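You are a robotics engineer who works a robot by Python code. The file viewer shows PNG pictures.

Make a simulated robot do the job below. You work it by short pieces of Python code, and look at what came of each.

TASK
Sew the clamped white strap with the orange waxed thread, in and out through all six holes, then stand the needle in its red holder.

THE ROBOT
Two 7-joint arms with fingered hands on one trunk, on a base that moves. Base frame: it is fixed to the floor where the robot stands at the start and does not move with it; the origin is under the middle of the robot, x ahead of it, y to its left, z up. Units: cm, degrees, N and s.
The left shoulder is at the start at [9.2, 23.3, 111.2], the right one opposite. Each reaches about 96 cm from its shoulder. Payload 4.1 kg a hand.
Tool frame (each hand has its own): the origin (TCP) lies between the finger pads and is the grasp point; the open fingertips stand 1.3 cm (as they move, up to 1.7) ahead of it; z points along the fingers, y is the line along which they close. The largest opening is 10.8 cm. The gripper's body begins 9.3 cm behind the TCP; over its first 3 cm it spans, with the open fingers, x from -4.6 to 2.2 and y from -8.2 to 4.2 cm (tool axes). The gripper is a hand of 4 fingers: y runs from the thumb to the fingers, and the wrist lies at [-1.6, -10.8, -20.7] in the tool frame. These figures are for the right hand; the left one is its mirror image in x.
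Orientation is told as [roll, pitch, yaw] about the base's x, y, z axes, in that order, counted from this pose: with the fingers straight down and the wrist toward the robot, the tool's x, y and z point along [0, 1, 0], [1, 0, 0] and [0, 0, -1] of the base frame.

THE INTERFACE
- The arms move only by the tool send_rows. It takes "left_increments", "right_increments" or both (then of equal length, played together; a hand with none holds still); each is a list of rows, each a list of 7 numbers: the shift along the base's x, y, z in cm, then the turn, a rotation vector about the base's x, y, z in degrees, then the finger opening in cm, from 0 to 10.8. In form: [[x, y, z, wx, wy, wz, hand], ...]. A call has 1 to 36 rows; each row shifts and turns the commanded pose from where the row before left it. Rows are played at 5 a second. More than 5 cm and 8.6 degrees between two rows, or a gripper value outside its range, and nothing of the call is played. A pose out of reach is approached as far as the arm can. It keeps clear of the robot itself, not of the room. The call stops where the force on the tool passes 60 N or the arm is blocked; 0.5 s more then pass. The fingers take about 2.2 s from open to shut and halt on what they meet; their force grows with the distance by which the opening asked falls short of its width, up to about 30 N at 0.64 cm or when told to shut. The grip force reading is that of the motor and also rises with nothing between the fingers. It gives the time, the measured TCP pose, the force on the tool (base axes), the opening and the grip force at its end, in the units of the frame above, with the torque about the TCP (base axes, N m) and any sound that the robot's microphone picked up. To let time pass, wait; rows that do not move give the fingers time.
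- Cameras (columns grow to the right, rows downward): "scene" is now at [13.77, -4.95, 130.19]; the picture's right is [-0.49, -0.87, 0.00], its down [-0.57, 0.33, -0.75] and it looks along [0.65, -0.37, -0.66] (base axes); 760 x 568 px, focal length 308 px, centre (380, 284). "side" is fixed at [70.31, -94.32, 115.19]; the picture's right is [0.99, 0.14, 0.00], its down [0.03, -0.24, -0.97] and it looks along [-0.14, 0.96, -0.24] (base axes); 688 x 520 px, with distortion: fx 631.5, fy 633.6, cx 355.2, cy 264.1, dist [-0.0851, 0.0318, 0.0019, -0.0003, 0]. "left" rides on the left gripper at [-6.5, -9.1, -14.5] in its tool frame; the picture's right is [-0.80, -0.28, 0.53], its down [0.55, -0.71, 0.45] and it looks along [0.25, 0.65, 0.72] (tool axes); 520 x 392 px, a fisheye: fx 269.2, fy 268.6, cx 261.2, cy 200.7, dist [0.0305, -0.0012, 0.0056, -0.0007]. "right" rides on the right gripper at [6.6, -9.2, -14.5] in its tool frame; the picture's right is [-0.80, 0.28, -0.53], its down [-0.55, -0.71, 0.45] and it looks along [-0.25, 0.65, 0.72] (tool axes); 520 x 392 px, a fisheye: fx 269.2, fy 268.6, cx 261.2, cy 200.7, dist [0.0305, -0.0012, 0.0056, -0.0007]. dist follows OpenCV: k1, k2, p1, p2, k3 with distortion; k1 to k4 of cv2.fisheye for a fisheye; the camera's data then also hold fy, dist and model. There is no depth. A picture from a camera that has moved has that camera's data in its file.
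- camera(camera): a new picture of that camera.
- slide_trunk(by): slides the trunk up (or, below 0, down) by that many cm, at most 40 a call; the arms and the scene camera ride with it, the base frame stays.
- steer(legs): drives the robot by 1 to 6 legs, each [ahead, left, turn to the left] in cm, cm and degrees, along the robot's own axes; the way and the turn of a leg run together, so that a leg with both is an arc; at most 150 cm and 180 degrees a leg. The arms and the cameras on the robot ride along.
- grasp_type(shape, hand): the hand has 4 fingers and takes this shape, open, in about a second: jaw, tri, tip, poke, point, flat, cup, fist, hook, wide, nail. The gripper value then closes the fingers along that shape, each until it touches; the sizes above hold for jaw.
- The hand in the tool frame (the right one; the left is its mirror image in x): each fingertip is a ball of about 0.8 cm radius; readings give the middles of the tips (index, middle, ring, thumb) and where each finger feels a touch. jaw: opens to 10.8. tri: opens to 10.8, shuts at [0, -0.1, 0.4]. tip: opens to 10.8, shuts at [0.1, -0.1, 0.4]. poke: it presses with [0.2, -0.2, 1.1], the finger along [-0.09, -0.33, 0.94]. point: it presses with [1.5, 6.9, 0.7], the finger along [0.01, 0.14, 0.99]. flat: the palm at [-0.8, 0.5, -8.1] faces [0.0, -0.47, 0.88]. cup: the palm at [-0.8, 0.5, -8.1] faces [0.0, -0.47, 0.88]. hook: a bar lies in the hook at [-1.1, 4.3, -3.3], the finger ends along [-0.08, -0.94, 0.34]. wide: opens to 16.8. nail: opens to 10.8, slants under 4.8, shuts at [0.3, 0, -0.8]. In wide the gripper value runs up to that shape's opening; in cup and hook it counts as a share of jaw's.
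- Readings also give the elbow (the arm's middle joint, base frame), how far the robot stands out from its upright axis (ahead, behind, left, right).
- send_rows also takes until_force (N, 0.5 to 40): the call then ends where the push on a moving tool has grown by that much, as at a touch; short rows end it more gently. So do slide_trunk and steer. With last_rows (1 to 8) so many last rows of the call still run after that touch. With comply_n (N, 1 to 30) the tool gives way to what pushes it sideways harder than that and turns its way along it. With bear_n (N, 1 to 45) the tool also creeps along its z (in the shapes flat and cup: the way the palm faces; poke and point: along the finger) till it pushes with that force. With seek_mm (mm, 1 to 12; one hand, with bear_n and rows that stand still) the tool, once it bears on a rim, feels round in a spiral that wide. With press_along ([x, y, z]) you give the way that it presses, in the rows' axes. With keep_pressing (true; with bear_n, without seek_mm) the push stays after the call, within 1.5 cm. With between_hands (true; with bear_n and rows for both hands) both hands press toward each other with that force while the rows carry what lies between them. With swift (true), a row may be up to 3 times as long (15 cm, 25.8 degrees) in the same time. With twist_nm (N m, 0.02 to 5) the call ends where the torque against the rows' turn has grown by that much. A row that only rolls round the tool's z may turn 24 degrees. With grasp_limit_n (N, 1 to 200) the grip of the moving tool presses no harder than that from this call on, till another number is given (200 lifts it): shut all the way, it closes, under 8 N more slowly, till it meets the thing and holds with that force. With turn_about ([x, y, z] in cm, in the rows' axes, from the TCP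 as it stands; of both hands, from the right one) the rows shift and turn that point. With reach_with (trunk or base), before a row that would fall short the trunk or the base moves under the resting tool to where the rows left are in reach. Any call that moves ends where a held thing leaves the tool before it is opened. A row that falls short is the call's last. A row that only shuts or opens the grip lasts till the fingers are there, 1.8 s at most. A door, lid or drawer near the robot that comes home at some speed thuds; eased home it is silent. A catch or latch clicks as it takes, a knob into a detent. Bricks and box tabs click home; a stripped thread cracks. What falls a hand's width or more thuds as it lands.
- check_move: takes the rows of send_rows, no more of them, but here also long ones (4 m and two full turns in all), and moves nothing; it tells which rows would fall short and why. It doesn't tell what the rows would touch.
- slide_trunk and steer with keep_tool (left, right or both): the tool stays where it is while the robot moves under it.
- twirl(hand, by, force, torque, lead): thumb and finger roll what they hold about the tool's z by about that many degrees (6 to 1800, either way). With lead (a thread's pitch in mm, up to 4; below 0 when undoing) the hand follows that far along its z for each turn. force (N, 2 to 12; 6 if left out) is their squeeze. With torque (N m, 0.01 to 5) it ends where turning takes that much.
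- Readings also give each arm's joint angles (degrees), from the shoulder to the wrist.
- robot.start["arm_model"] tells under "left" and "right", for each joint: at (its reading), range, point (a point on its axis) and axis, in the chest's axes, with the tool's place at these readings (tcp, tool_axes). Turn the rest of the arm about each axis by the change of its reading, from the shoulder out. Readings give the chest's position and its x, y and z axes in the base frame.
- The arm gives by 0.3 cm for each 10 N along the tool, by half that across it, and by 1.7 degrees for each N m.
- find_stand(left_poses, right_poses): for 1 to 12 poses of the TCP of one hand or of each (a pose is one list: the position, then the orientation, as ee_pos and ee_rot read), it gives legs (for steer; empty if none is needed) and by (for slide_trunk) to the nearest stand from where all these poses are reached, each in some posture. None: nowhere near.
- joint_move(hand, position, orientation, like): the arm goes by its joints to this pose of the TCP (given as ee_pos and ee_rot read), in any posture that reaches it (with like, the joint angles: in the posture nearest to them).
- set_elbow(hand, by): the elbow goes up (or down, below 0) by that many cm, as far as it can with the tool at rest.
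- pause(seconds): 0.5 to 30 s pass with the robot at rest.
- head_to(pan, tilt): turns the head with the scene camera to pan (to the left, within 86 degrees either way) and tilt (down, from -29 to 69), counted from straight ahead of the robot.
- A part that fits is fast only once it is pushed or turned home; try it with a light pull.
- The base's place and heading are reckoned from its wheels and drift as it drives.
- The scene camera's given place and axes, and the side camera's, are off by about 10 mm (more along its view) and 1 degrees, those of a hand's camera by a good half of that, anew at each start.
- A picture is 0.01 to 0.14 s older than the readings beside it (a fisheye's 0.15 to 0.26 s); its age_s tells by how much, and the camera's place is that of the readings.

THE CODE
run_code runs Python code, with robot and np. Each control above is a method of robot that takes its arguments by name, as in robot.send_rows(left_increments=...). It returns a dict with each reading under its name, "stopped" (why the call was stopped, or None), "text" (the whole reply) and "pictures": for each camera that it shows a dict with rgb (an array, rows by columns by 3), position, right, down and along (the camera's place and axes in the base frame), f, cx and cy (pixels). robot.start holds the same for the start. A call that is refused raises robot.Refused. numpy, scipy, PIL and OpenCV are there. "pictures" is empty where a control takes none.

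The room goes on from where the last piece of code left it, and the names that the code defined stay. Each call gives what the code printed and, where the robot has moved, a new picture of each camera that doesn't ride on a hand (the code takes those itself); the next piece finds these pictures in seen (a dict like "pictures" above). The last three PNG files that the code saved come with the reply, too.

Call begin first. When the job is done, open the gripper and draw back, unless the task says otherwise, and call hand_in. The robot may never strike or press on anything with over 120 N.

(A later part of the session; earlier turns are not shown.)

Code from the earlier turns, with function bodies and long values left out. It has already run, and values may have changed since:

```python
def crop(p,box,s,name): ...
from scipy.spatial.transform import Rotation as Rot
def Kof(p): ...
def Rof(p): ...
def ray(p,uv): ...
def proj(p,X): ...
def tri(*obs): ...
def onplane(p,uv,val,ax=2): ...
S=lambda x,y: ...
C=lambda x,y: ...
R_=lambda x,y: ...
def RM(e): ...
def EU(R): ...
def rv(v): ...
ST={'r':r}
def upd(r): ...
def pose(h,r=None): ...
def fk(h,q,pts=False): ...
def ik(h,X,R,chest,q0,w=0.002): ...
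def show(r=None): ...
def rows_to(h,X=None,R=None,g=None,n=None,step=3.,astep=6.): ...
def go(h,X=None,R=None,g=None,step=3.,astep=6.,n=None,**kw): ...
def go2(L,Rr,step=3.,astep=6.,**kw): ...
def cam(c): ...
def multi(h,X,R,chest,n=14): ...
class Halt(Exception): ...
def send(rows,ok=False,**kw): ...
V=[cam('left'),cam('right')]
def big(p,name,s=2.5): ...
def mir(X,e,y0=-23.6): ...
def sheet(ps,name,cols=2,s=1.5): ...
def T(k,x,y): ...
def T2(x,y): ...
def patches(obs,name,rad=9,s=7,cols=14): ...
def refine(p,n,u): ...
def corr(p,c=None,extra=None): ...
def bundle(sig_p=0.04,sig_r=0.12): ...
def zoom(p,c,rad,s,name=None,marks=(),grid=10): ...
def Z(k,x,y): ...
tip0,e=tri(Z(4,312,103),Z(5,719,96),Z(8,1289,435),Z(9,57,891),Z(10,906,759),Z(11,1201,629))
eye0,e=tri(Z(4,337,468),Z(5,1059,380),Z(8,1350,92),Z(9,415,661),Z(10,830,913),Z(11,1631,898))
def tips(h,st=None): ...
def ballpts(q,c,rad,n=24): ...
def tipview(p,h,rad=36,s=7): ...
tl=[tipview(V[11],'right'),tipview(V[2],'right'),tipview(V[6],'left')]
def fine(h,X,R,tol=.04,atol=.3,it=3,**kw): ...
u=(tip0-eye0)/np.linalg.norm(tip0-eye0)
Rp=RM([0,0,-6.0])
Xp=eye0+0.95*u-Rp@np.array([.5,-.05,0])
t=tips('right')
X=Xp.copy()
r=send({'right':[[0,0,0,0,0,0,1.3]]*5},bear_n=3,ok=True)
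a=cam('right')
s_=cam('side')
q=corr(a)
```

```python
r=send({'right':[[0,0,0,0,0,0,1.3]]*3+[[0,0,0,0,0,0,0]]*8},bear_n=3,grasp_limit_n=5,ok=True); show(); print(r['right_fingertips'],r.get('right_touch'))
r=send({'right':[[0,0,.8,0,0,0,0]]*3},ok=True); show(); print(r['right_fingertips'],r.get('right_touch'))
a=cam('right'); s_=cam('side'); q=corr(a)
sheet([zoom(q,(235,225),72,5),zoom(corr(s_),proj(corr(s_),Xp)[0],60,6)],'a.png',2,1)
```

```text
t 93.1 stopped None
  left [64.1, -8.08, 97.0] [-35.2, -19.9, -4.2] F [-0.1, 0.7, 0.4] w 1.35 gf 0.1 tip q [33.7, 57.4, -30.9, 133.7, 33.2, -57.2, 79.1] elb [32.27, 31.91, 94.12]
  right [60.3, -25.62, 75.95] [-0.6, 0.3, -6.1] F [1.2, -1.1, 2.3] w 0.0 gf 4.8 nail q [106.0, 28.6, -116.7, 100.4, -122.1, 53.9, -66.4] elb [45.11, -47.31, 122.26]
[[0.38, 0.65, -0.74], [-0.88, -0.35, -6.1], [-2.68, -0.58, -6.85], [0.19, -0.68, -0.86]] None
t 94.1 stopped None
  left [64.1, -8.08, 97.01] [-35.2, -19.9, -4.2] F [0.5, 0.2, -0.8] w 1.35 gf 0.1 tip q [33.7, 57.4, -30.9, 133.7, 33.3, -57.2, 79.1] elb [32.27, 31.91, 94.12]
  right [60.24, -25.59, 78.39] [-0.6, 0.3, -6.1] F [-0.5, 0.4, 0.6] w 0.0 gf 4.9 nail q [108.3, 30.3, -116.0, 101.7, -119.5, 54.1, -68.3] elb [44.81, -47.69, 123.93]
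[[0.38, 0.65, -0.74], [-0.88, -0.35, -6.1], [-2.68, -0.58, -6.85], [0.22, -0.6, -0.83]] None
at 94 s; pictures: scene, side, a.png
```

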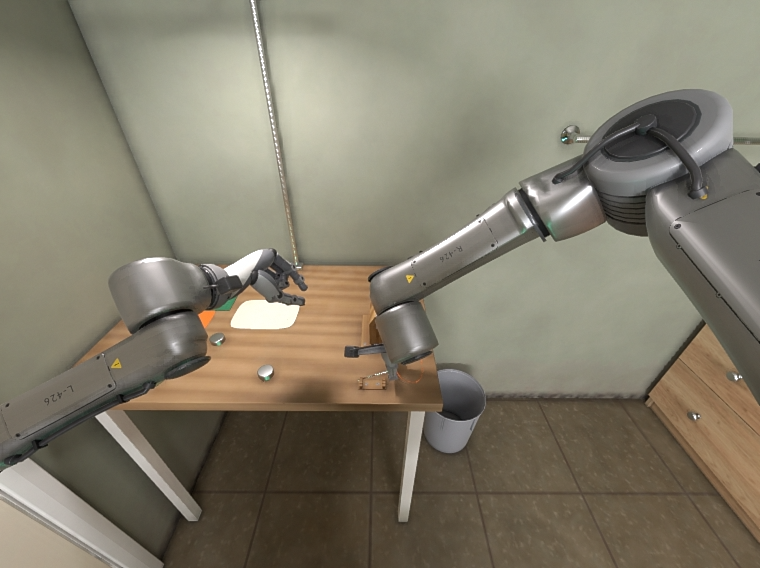

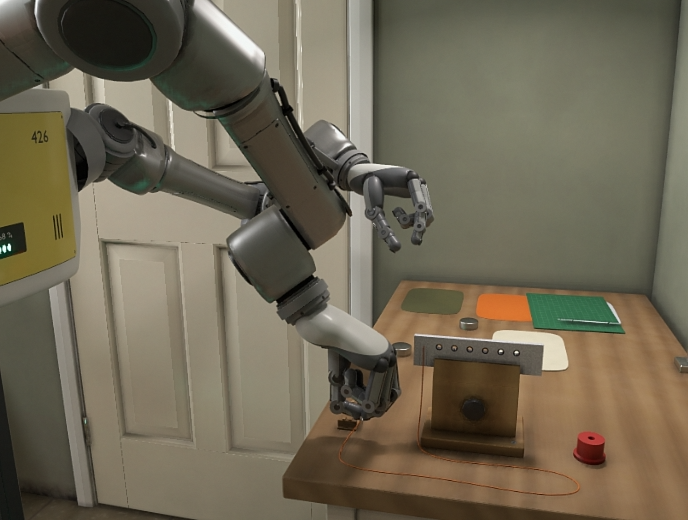

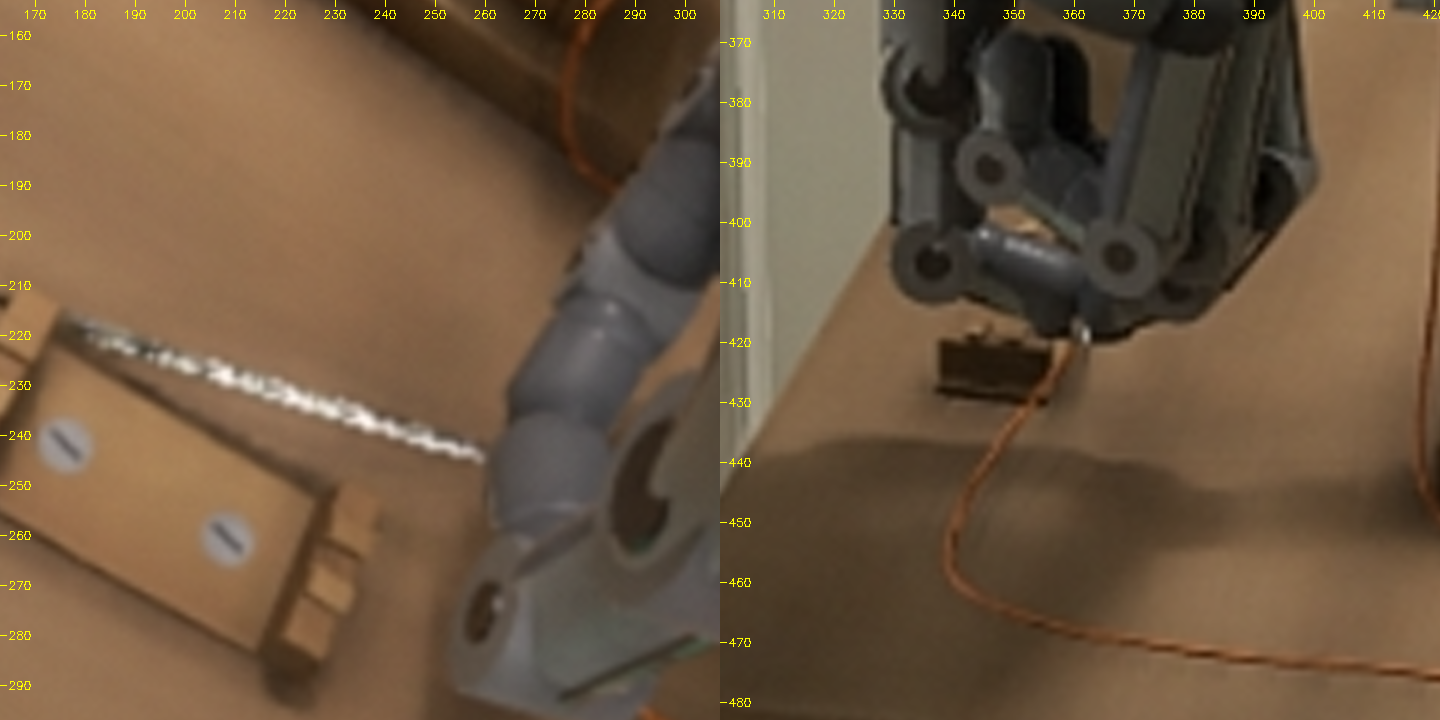

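```python
l=cam('left'); sc=cam('scene'); ql=corr(l)
print(onplane(q,(174,217),76.05))
print(proj(ql,[60.3,-21,77]))
sheet([zoom(ql,proj(ql,[60.3,-21,77])[0],60,6),zoom(sc,proj(sc,[60.3,-21,77])[0],36,10)],'a.png',2,1)
```

```text
[ 60.17 -19.13  76.05]
[[373.85 354.92]]
at 94 s; pictures: a.png
```

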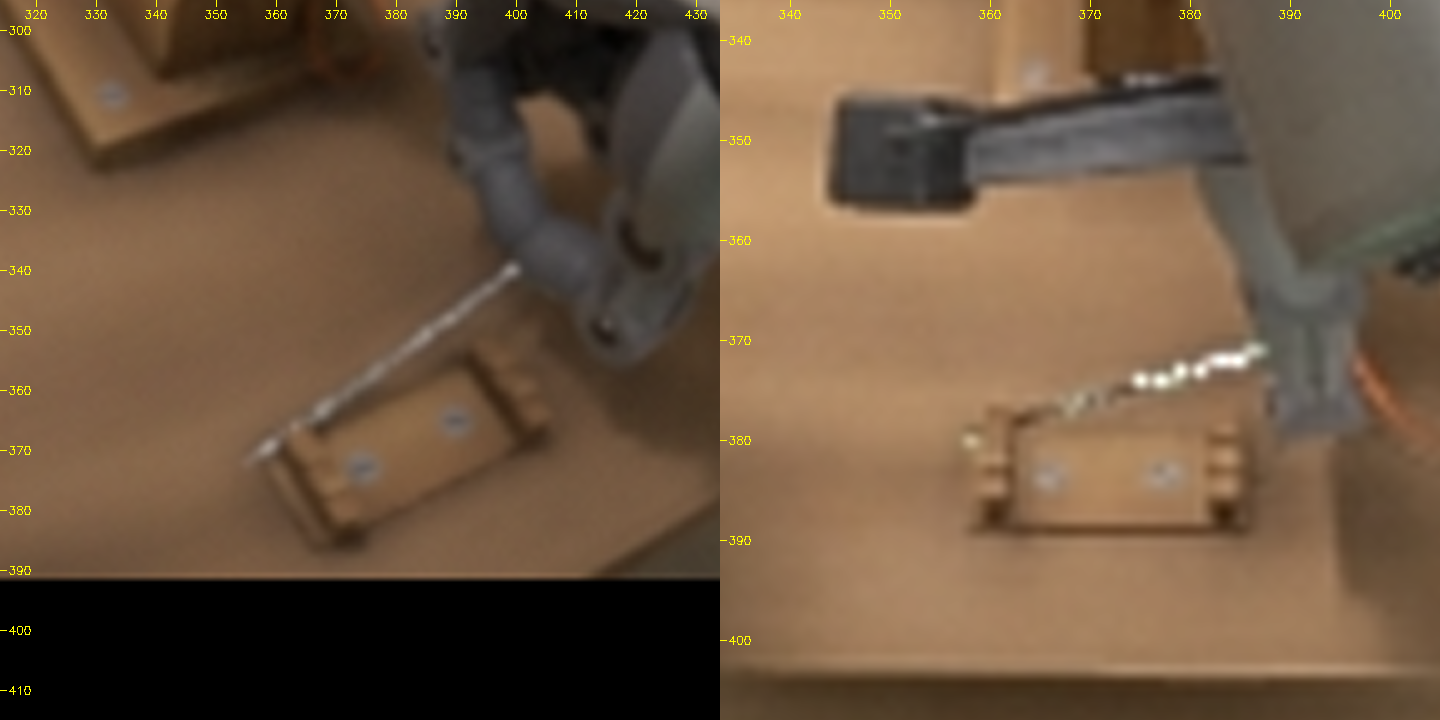

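```python
p,Rc=pose('right')
r=go('right',p+[1.3,-2.2,-.6],Rp,step=.5); 
a=cam('right'); t1=zoom(corr(a),(235,225),72,5)
p,Rc=pose('right')
r=go('right',[p[0],p[1],76.15],Rp,step=.4)
r=send({'right':[[0,0,0,0,0,0,0]]*5},grasp_limit_n=15); print(r['right_fingertips'],r.get('right_touch'),r['right_gripper_force'])
a=cam('right'); t2=zoom(corr(a),(235,225),72,5)
r=send({'right':[[0,0,.5,0,0,0,0]]*4},ok=True); show(); print(r['right_fingertips'],r.get('right_touch'))
a=cam('right'); t3=zoom(corr(a),(235,225),72,5); l=cam('left'); ql=corr(l)
sheet([t1,t2,t3,zoom(ql,proj(ql,[61.3,-24,77])[0],60,6)],'a.png',2,1)
```

```text
[[0.35, 0.51, -0.76], [-0.95, -0.21, -6.27], [-2.65, -0.53, -7.11], [0.24, -0.56, -1.03]] None 14.9
t 100.2 stopped None
  left [64.11, -8.07, 96.99] [-35.2, -19.9, -4.2] F [0.0, 0.6, -0.3] w 1.35 gf 0.1 tip q [33.7, 57.4, -30.8, 133.7, 33.3, -57.2, 79.1] elb [32.38, 32.01, 93.83]
  right [61.57, -27.68, 78.06] [0.3, 0.1, -6.0] F [-0.7, -0.8, -1.0] w 0.0 gf 14.7 nail q [107.0, 33.2, -116.8, 101.2, -121.4, 51.7, -69.7] elb [44.35, -50.03, 123.46]
[[0.35, 0.51, -0.76], [-0.95, -0.21, -6.27], [-2.65, -0.53, -7.11], [0.24, -0.56, -1.03]] None
at 100 s; pictures: scene, side, a.png
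```

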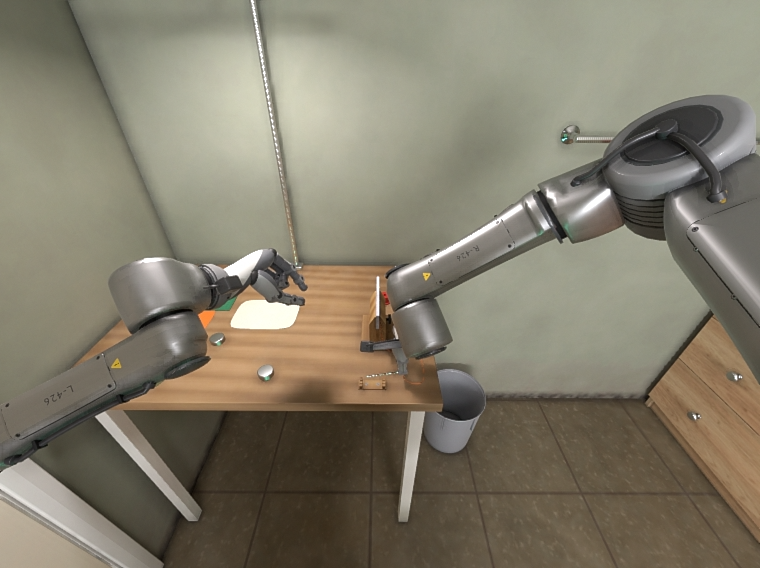

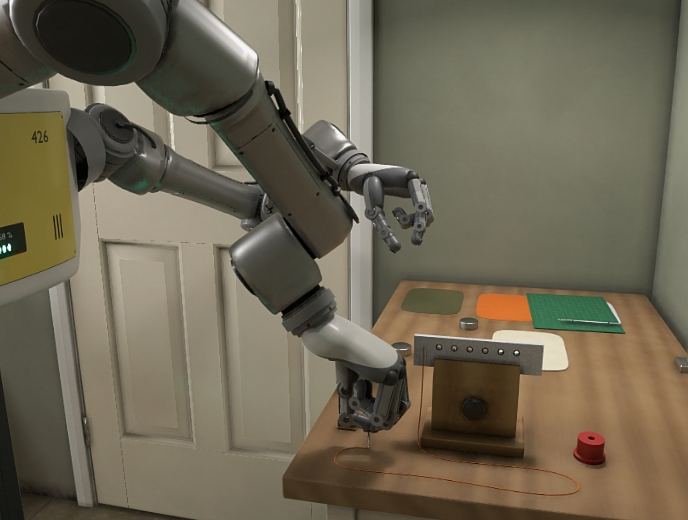

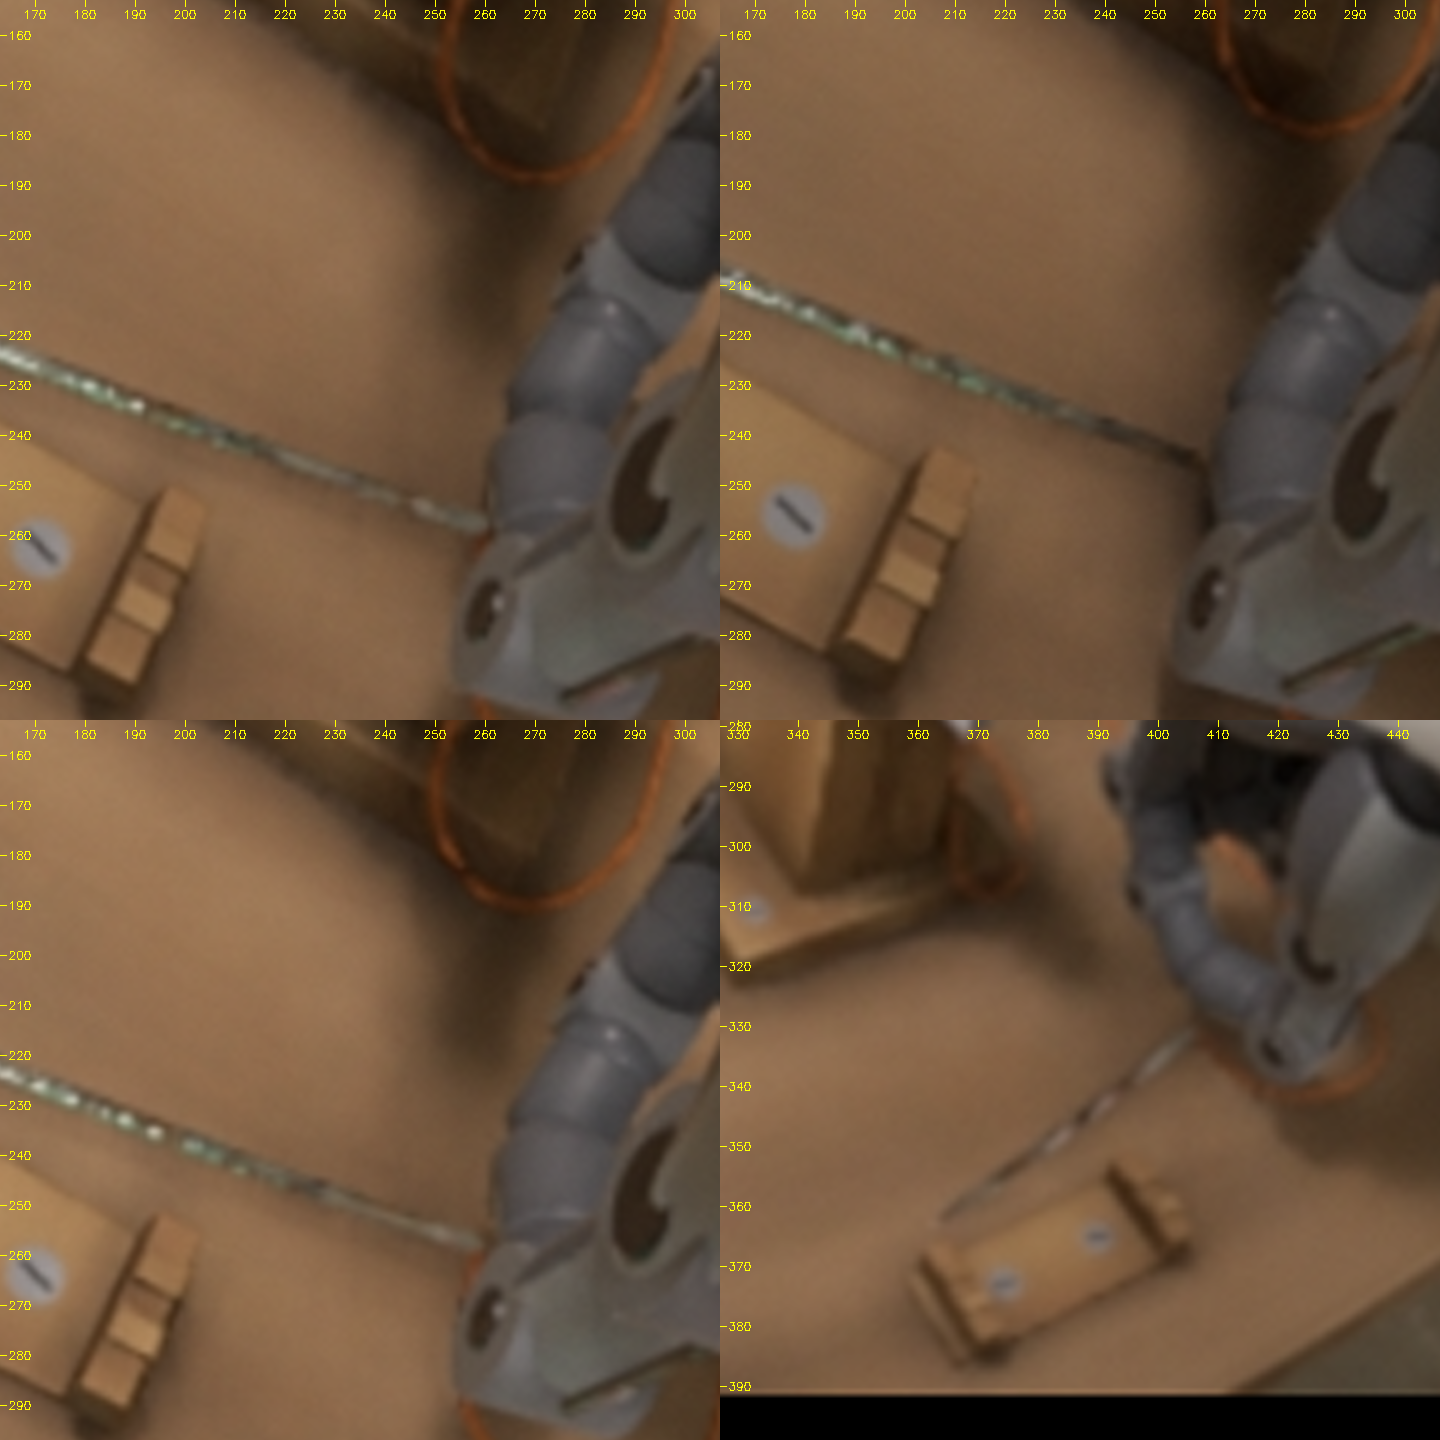

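```python
r=go('right',[61,-29,81],Rp,g=1.3,step=1); r=send({'right':[[0,0,0,0,0,0,1.3]]*4})
a=cam('right'); l=cam('left'); s_=cam('side'); q,ql,qs=corr(a),corr(l),corr(s_)
c=[61,-23,76]
sheet([zoom(x,proj(x,c)[0],55,6) for x in (q,ql,qs)],'a.png',3,1); print([np.round(proj(x,c)[0]-55) for x in (q,ql,qs)])
```

```text
[array([113., 179.]), array([326., 293.]), array([314., 372.])]
at 102 s; pictures: scene, side, a.png
```

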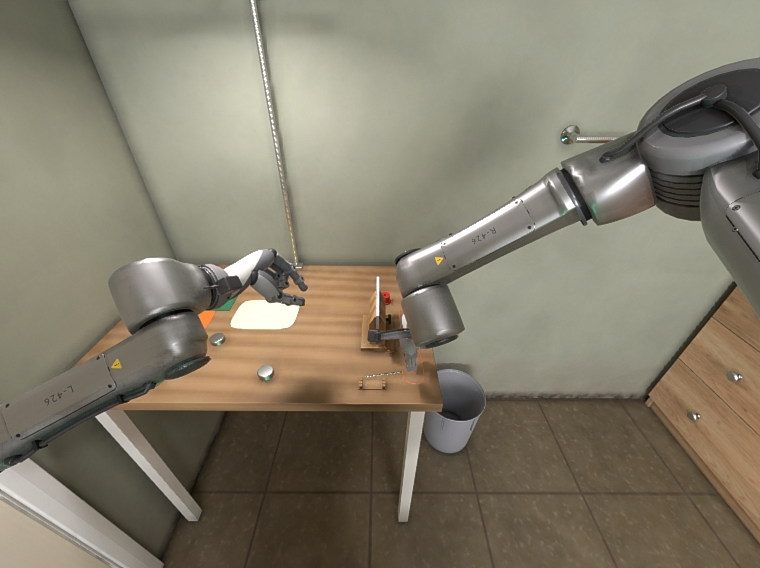

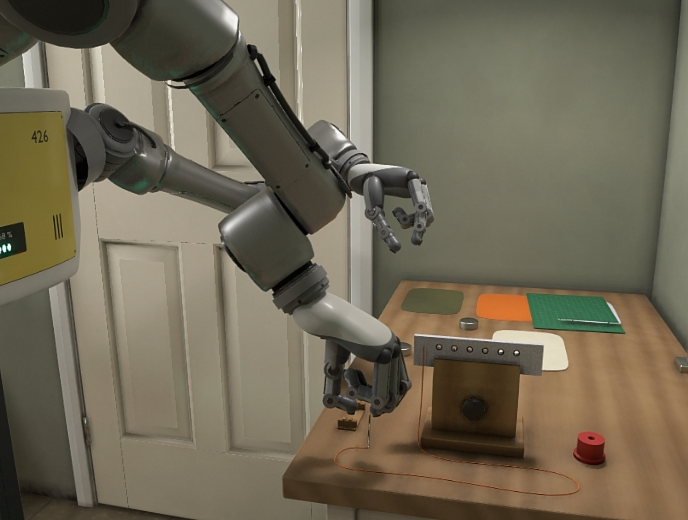

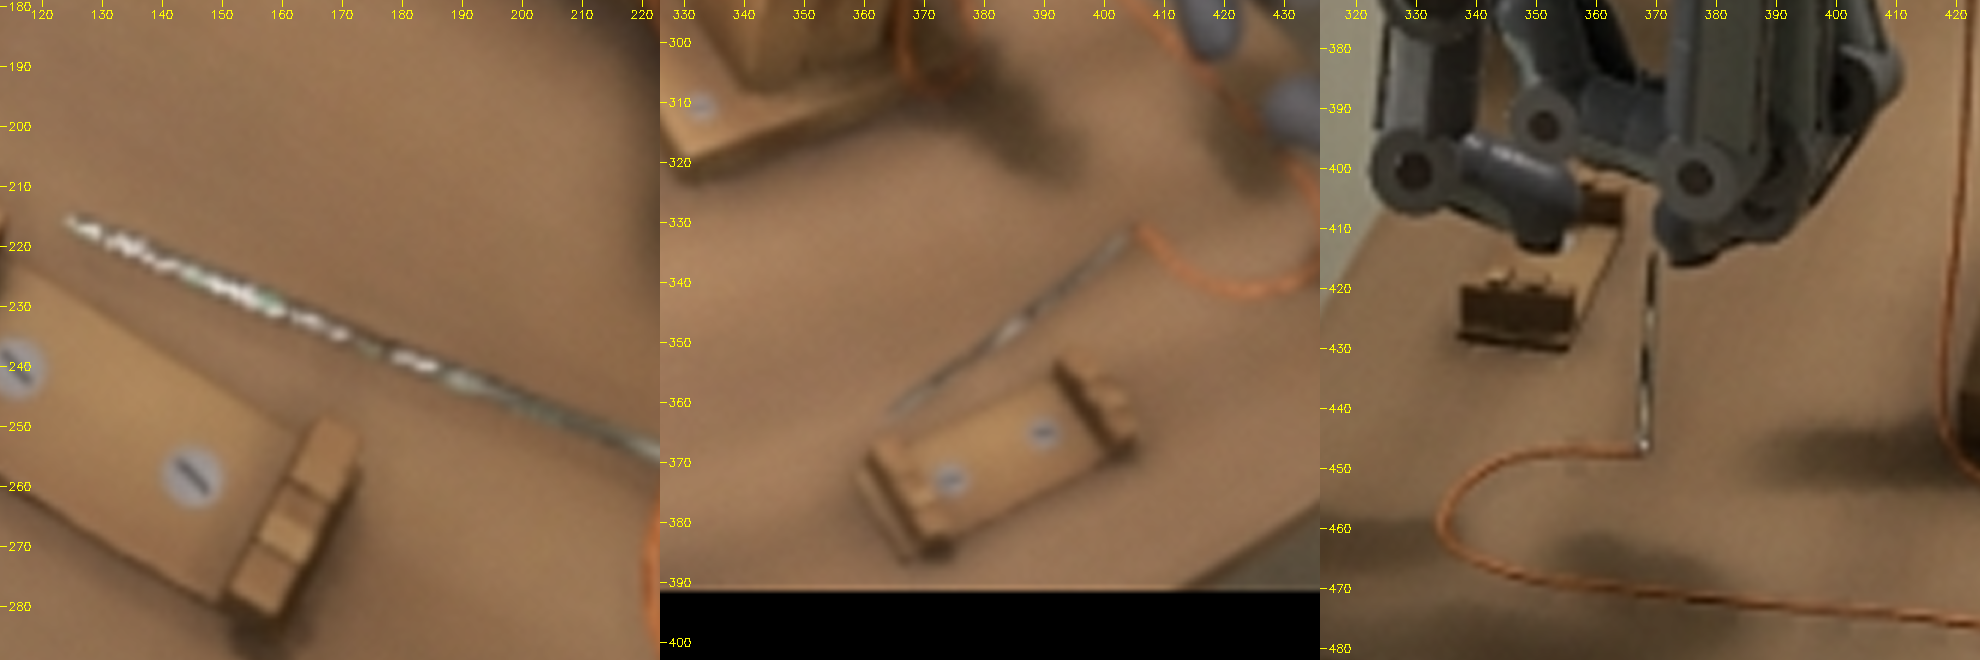

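```python
tip1,e=tri((q,(124,215.3)),(ql,(364,361.8))); print(tip1,e)
eye1,e=tri((ql,(405.2,331.3)),(qs,(368.2,447))); print(eye1,e, onplane(q,(223,254.5),76.05))
u=(tip1-eye1); u[2]=0; u/=np.linalg.norm(u); yaw=-np.degrees(np.arctan2(u[0],u[1])); print(yaw)
Rp=RM([0,0,yaw]); Xp=eye1+2.3*u-Rp@np.array([.45,-.05,0]); Xp[2]=78; print(Xp)
r=go('right',[Xp[0],Xp[1],79.5],Rp,step=1,astep=3); r=go('right',Xp,Rp,step=.6); fine('right',Xp,Rp,tol=.08)
X=Xp.copy(); X[2]=76.3
r=go('right',X,Rp,step=.4,until_force=3,ok=True); show()
a=cam('right'); s_=cam('side'); q=corr(a)
sheet([zoom(q,proj(q,Xp)[0],60,6),zoom(corr(s_),proj(corr(s_),Xp)[0],60,6)],'a.png',2,1)
```

```text
[ 60.37 -19.56  76.52] [0.07 0.07]
[ 61.35 -27.8   75.99] [0.13 0.13] [ 61.42 -27.54  76.05]
6.804205472192303
[ 61.18 -25.96  78.  ]
t 106.0 stopped None
  left [64.12, -8.08, 96.99] [-35.2, -19.9, -4.2] F [0.1, 0.3, -0.6] w 1.35 gf 0.1 tip q [33.6, 57.4, -30.9, 133.7, 33.2, -57.2, 79.1] elb [32.38, 32.01, 93.83]
  right [61.27, -26.05, 76.31] [-0.1, -0.4, 6.8] F [0.6, -0.3, 0.2] w 1.37 gf 0.1 nail q [105.0, 32.8, -116.8, 101.3, -127.3, 45.2, -76.4] elb [44.8, -50.12, 122.12]
at 106 s; pictures: scene, side, a.png
```

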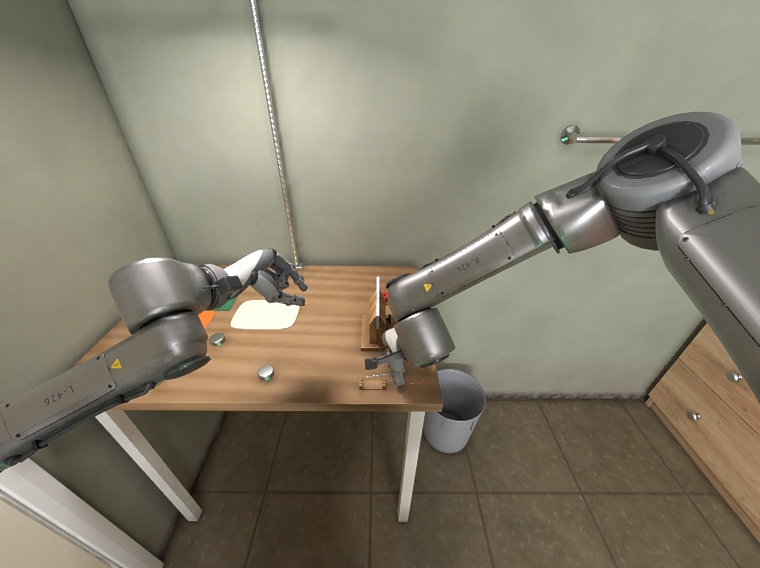

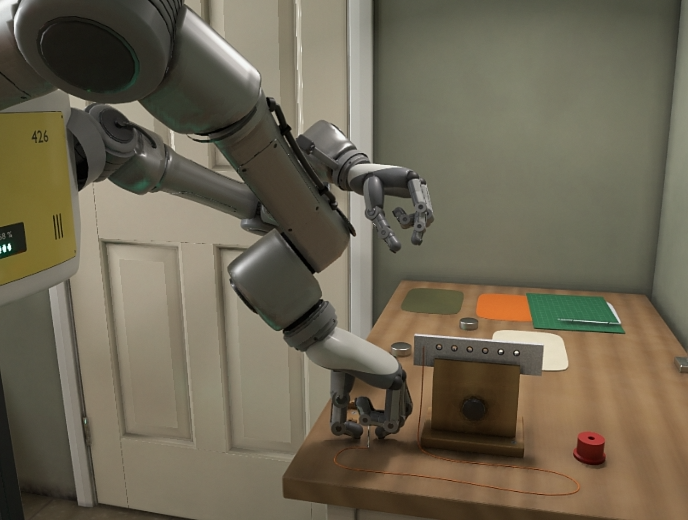

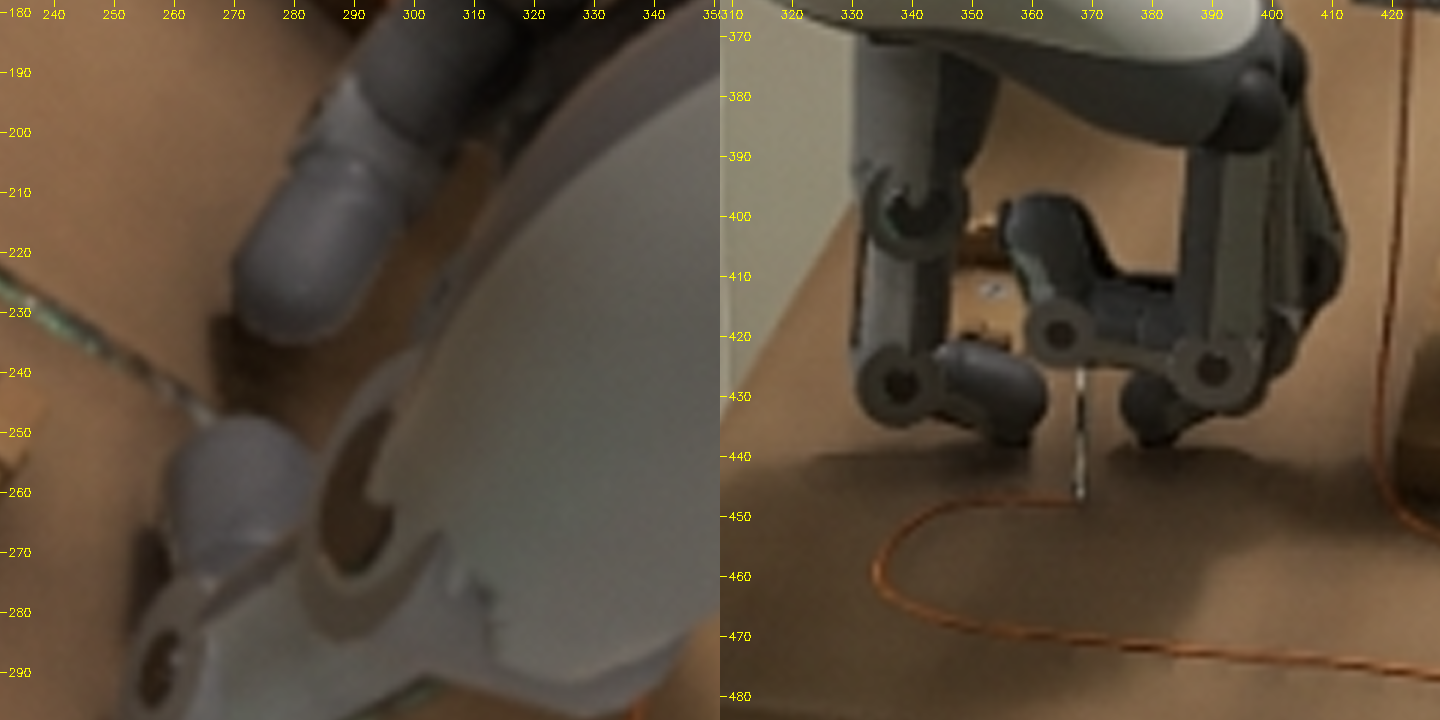

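```python
X=X+0.5*u
r=go('right',X,Rp,n=2)
r=send({'right':[[0,0,0,0,0,0,1.3]]*8},bear_n=3,ok=True); print(r['right_ee_pos'],r['right_mean force'],r.get('right_touch'))
r=send({'right':[[0,0,0,0,0,0,0]]*8},bear_n=3,grasp_limit_n=18,ok=True); print(r['right_ee_pos'],r['right_gripper_force'],r['right_fingertips'],r.get('right_touch'))
a=cam('right'); t1=zoom(corr(a),(225,225),72,5); s_=cam('side'); t2=zoom(corr(s_),(368,425),36,10)
r=send({'right':[[0,0,.5,0,0,0,0]]*4},ok=True); show(); print(r['right_fingertips'],r.get('right_touch'))
a=cam('right'); t3=zoom(corr(a),(225,225),72,5); l=cam('left'); ql=corr(l)
sheet([t1,t2,t3,zoom(ql,proj(ql,[61.3,-24,77])[0],60,6)],'a.png',2,1)
```

```text
[61.22, -25.43, 76.25] [0.39, -0.33, 1.98] [[0.57, 1.01, 0.17], None, None, None]
[61.13, -25.38, 75.98] 5.3 [[0.37, 0.44, -0.75], [-0.92, -0.42, -5.71], [-2.66, -0.61, -6.57], [0.3, -0.58, -0.87]] [[0.22, 0.14, -0.17], None, None, [0.1, -0.01, -0.22]]
t 112.2 stopped None
  left [64.1, -8.07, 97.0] [-35.2, -19.9, -4.2] F [-0.3, 0.5, 0.0] w 1.35 gf 0.0 tip q [33.8, 57.5, -30.8, 133.8, 33.4, -57.2, 79.1] elb [32.34, 32.4, 93.94]
  right [61.01, -25.4, 77.98] [-0.1, 0.2, 6.9] F [0.1, 1.3, 0.7] w 0.0 gf 11.8 nail q [107.6, 32.9, -117.1, 101.5, -123.7, 44.4, -77.9] elb [44.36, -49.84, 123.54]
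[[0.54, 0.48, -0.78], [-0.87, -0.4, -5.77], [-2.65, -0.61, -6.57], [0.28, -0.56, -0.92]] [[0.26, 0.1, -0.22], None, None, [0.38, 0.03, -0.13]]
at 113 s; pictures: scene, side, a.png
```

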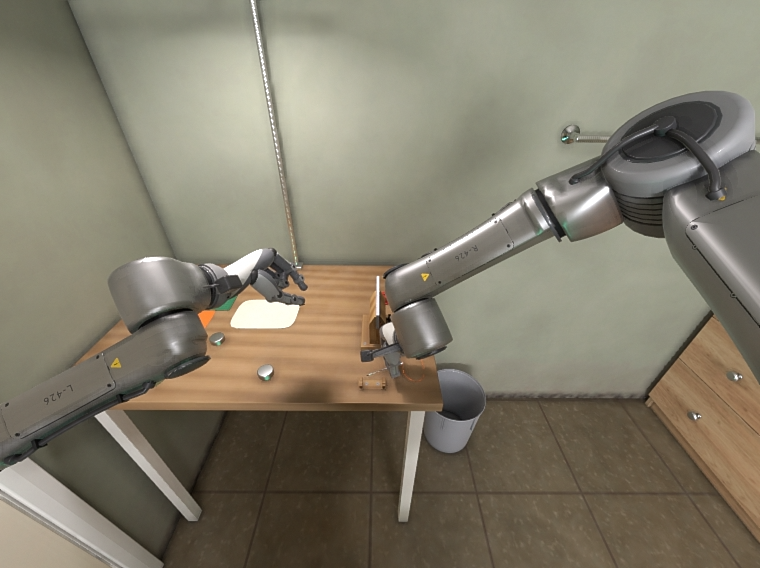

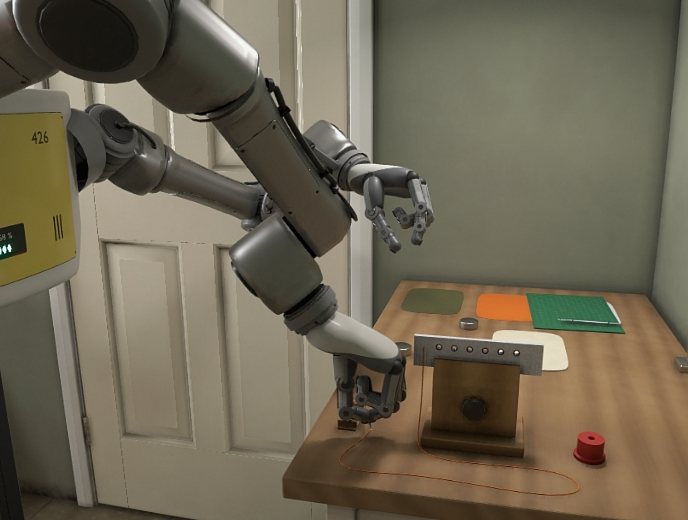

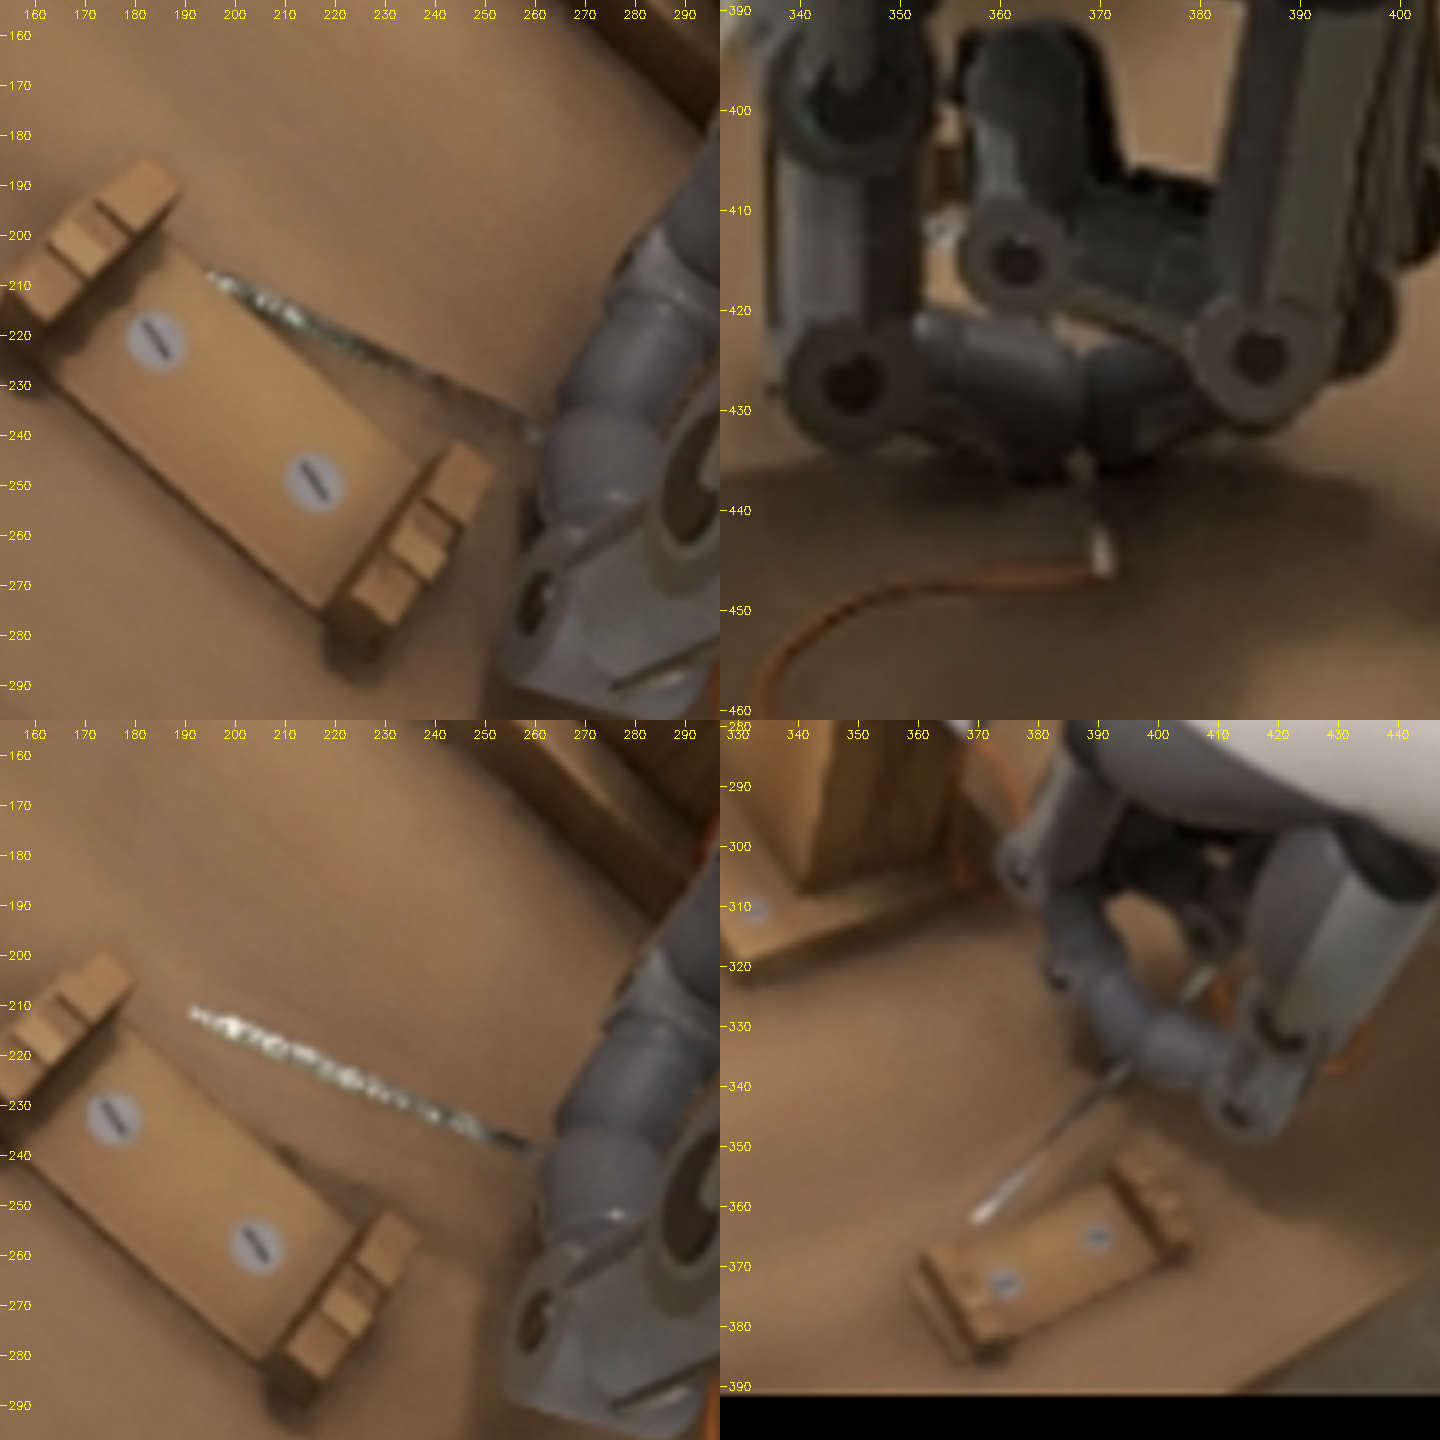

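```python
p,Rc=pose('right')
r=go('right',p+[-.5,-1,3],Rc,step=.6); a=cam('right'); t1=zoom(corr(a),(225,225),50,7); print(r['right_gripper_force'],r['right_fingertips'],r.get('right_touch'))
r=upd(robot.pause(seconds=4)); a=cam('right'); t2=zoom(corr(a),(225,225),50,7); print(r['right_gripper_force'],r['right_fingertips'],r.get('right_touch'))
l=cam('left'); ql=corr(l); q=corr(a); s_=cam('side'); qs=corr(s_); p,Rc=pose('right')
sheet([t1,t2,zoom(ql,proj(ql,p+[0,2,0])[0],50,7),zoom(qs,proj(qs,p)[0],35,10)],'a.png',2,1); print(np.round(proj(ql,p+[0,2,0])[0]-50),np.round(proj(qs,p)[0]-35))
```

```text
7.6 [[0.32, 0.53, -0.71], [-0.93, -0.33, -6.11], [-2.73, -0.48, -6.86], [0.3, -0.3, -0.93]] None
17.7 [[0.21, 0.39, -0.62], [-0.9, -0.33, -5.96], [-2.72, -0.58, -6.67], [0.31, -0.39, -0.87]] None
[351. 275.] [327. 369.]
at 119 s; pictures: scene, side, a.png
```

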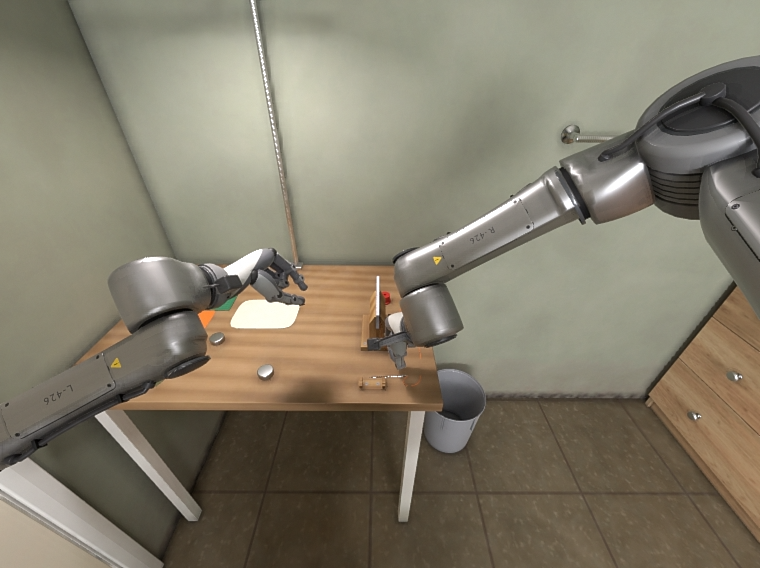

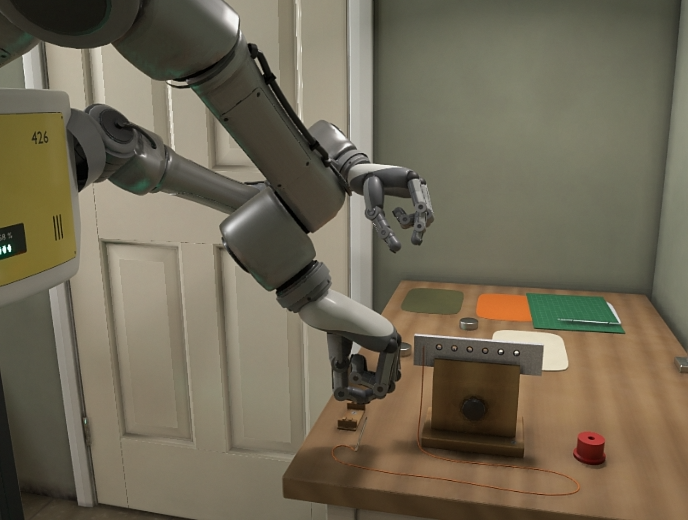

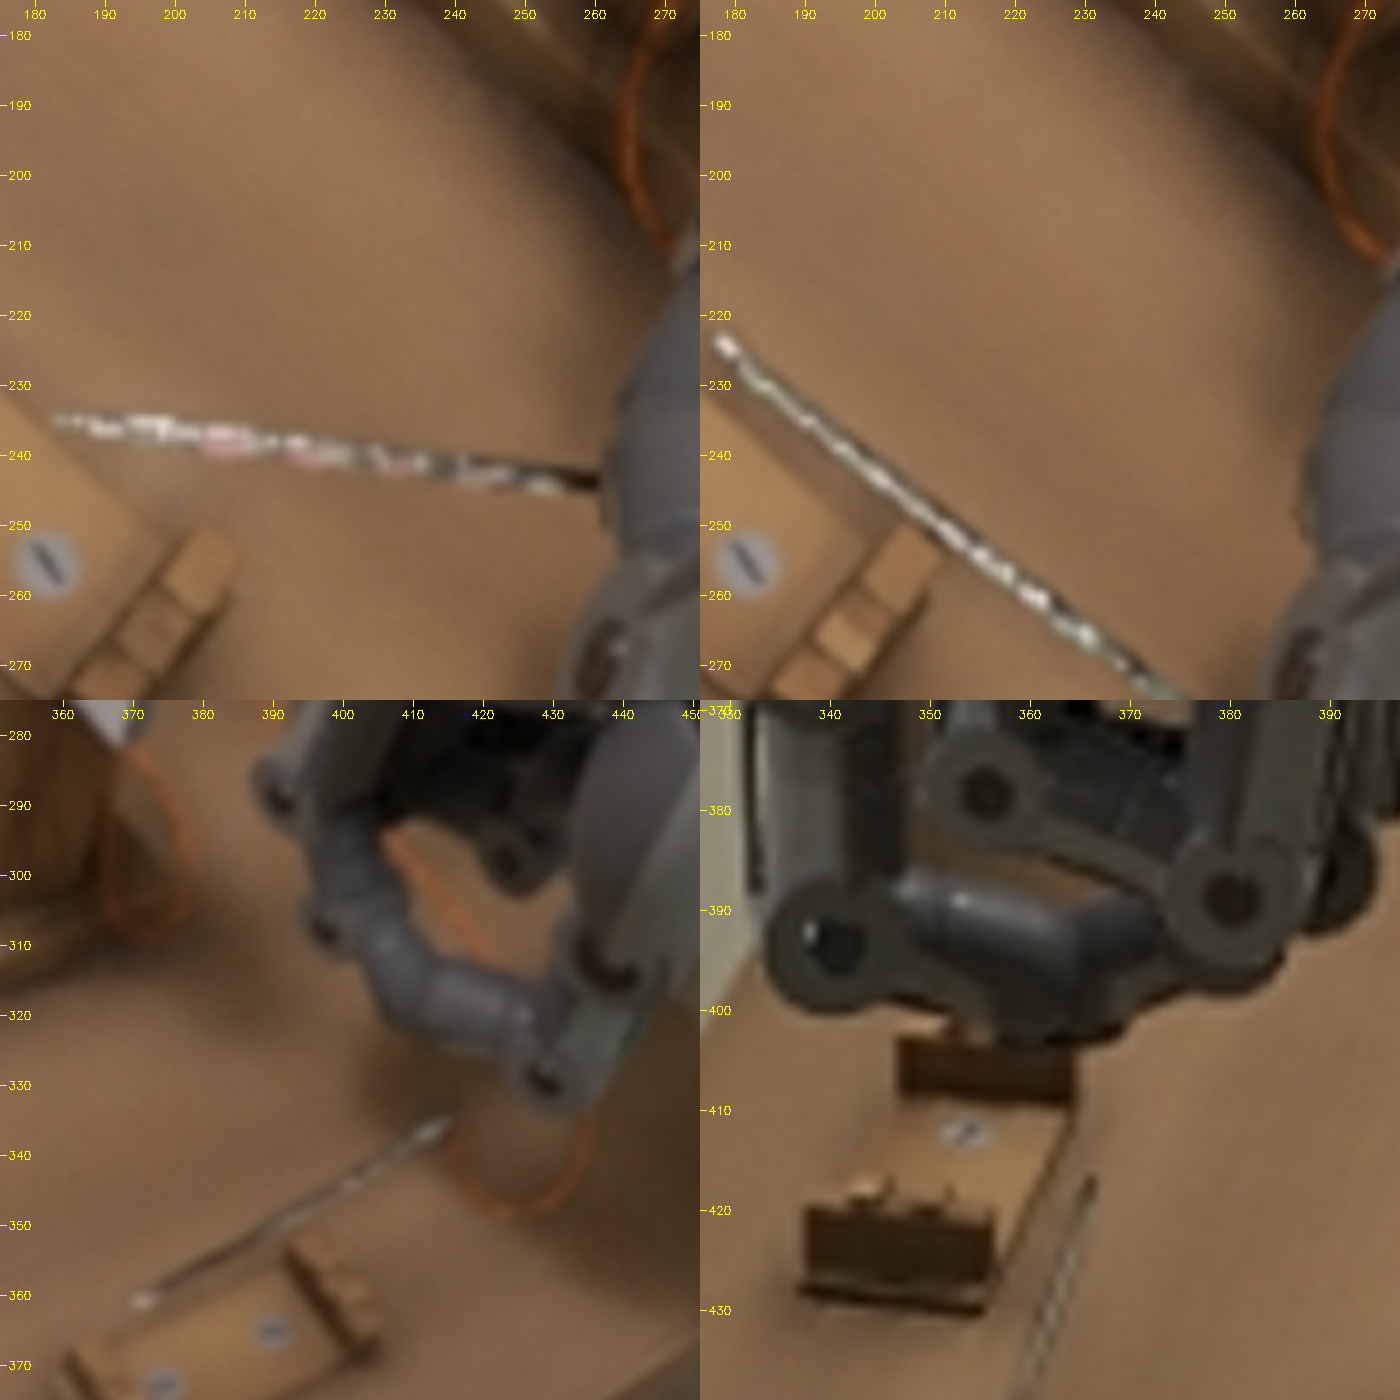

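```python
r=go('right',[61,-30,81.5],Rp,g=1.3,step=1); r=send({'right':[[0,0,0,0,0,0,1.3]]*4})
a=cam('right'); l=cam('left'); s_=cam('side'); q,ql,qs=corr(a),corr(l),corr(s_)
c=[60,-23,76]
sheet([zoom(x,proj(x,c)[0],66,5) for x in (q,ql,qs)],'a.png',3,1); print([np.round(proj(x,c)[0]-66) for x in (q,ql,qs)])
```

```text
[array([ 93., 160.]), array([319., 287.]), array([295., 361.])]
at 123 s; pictures: scene, side, a.png
```

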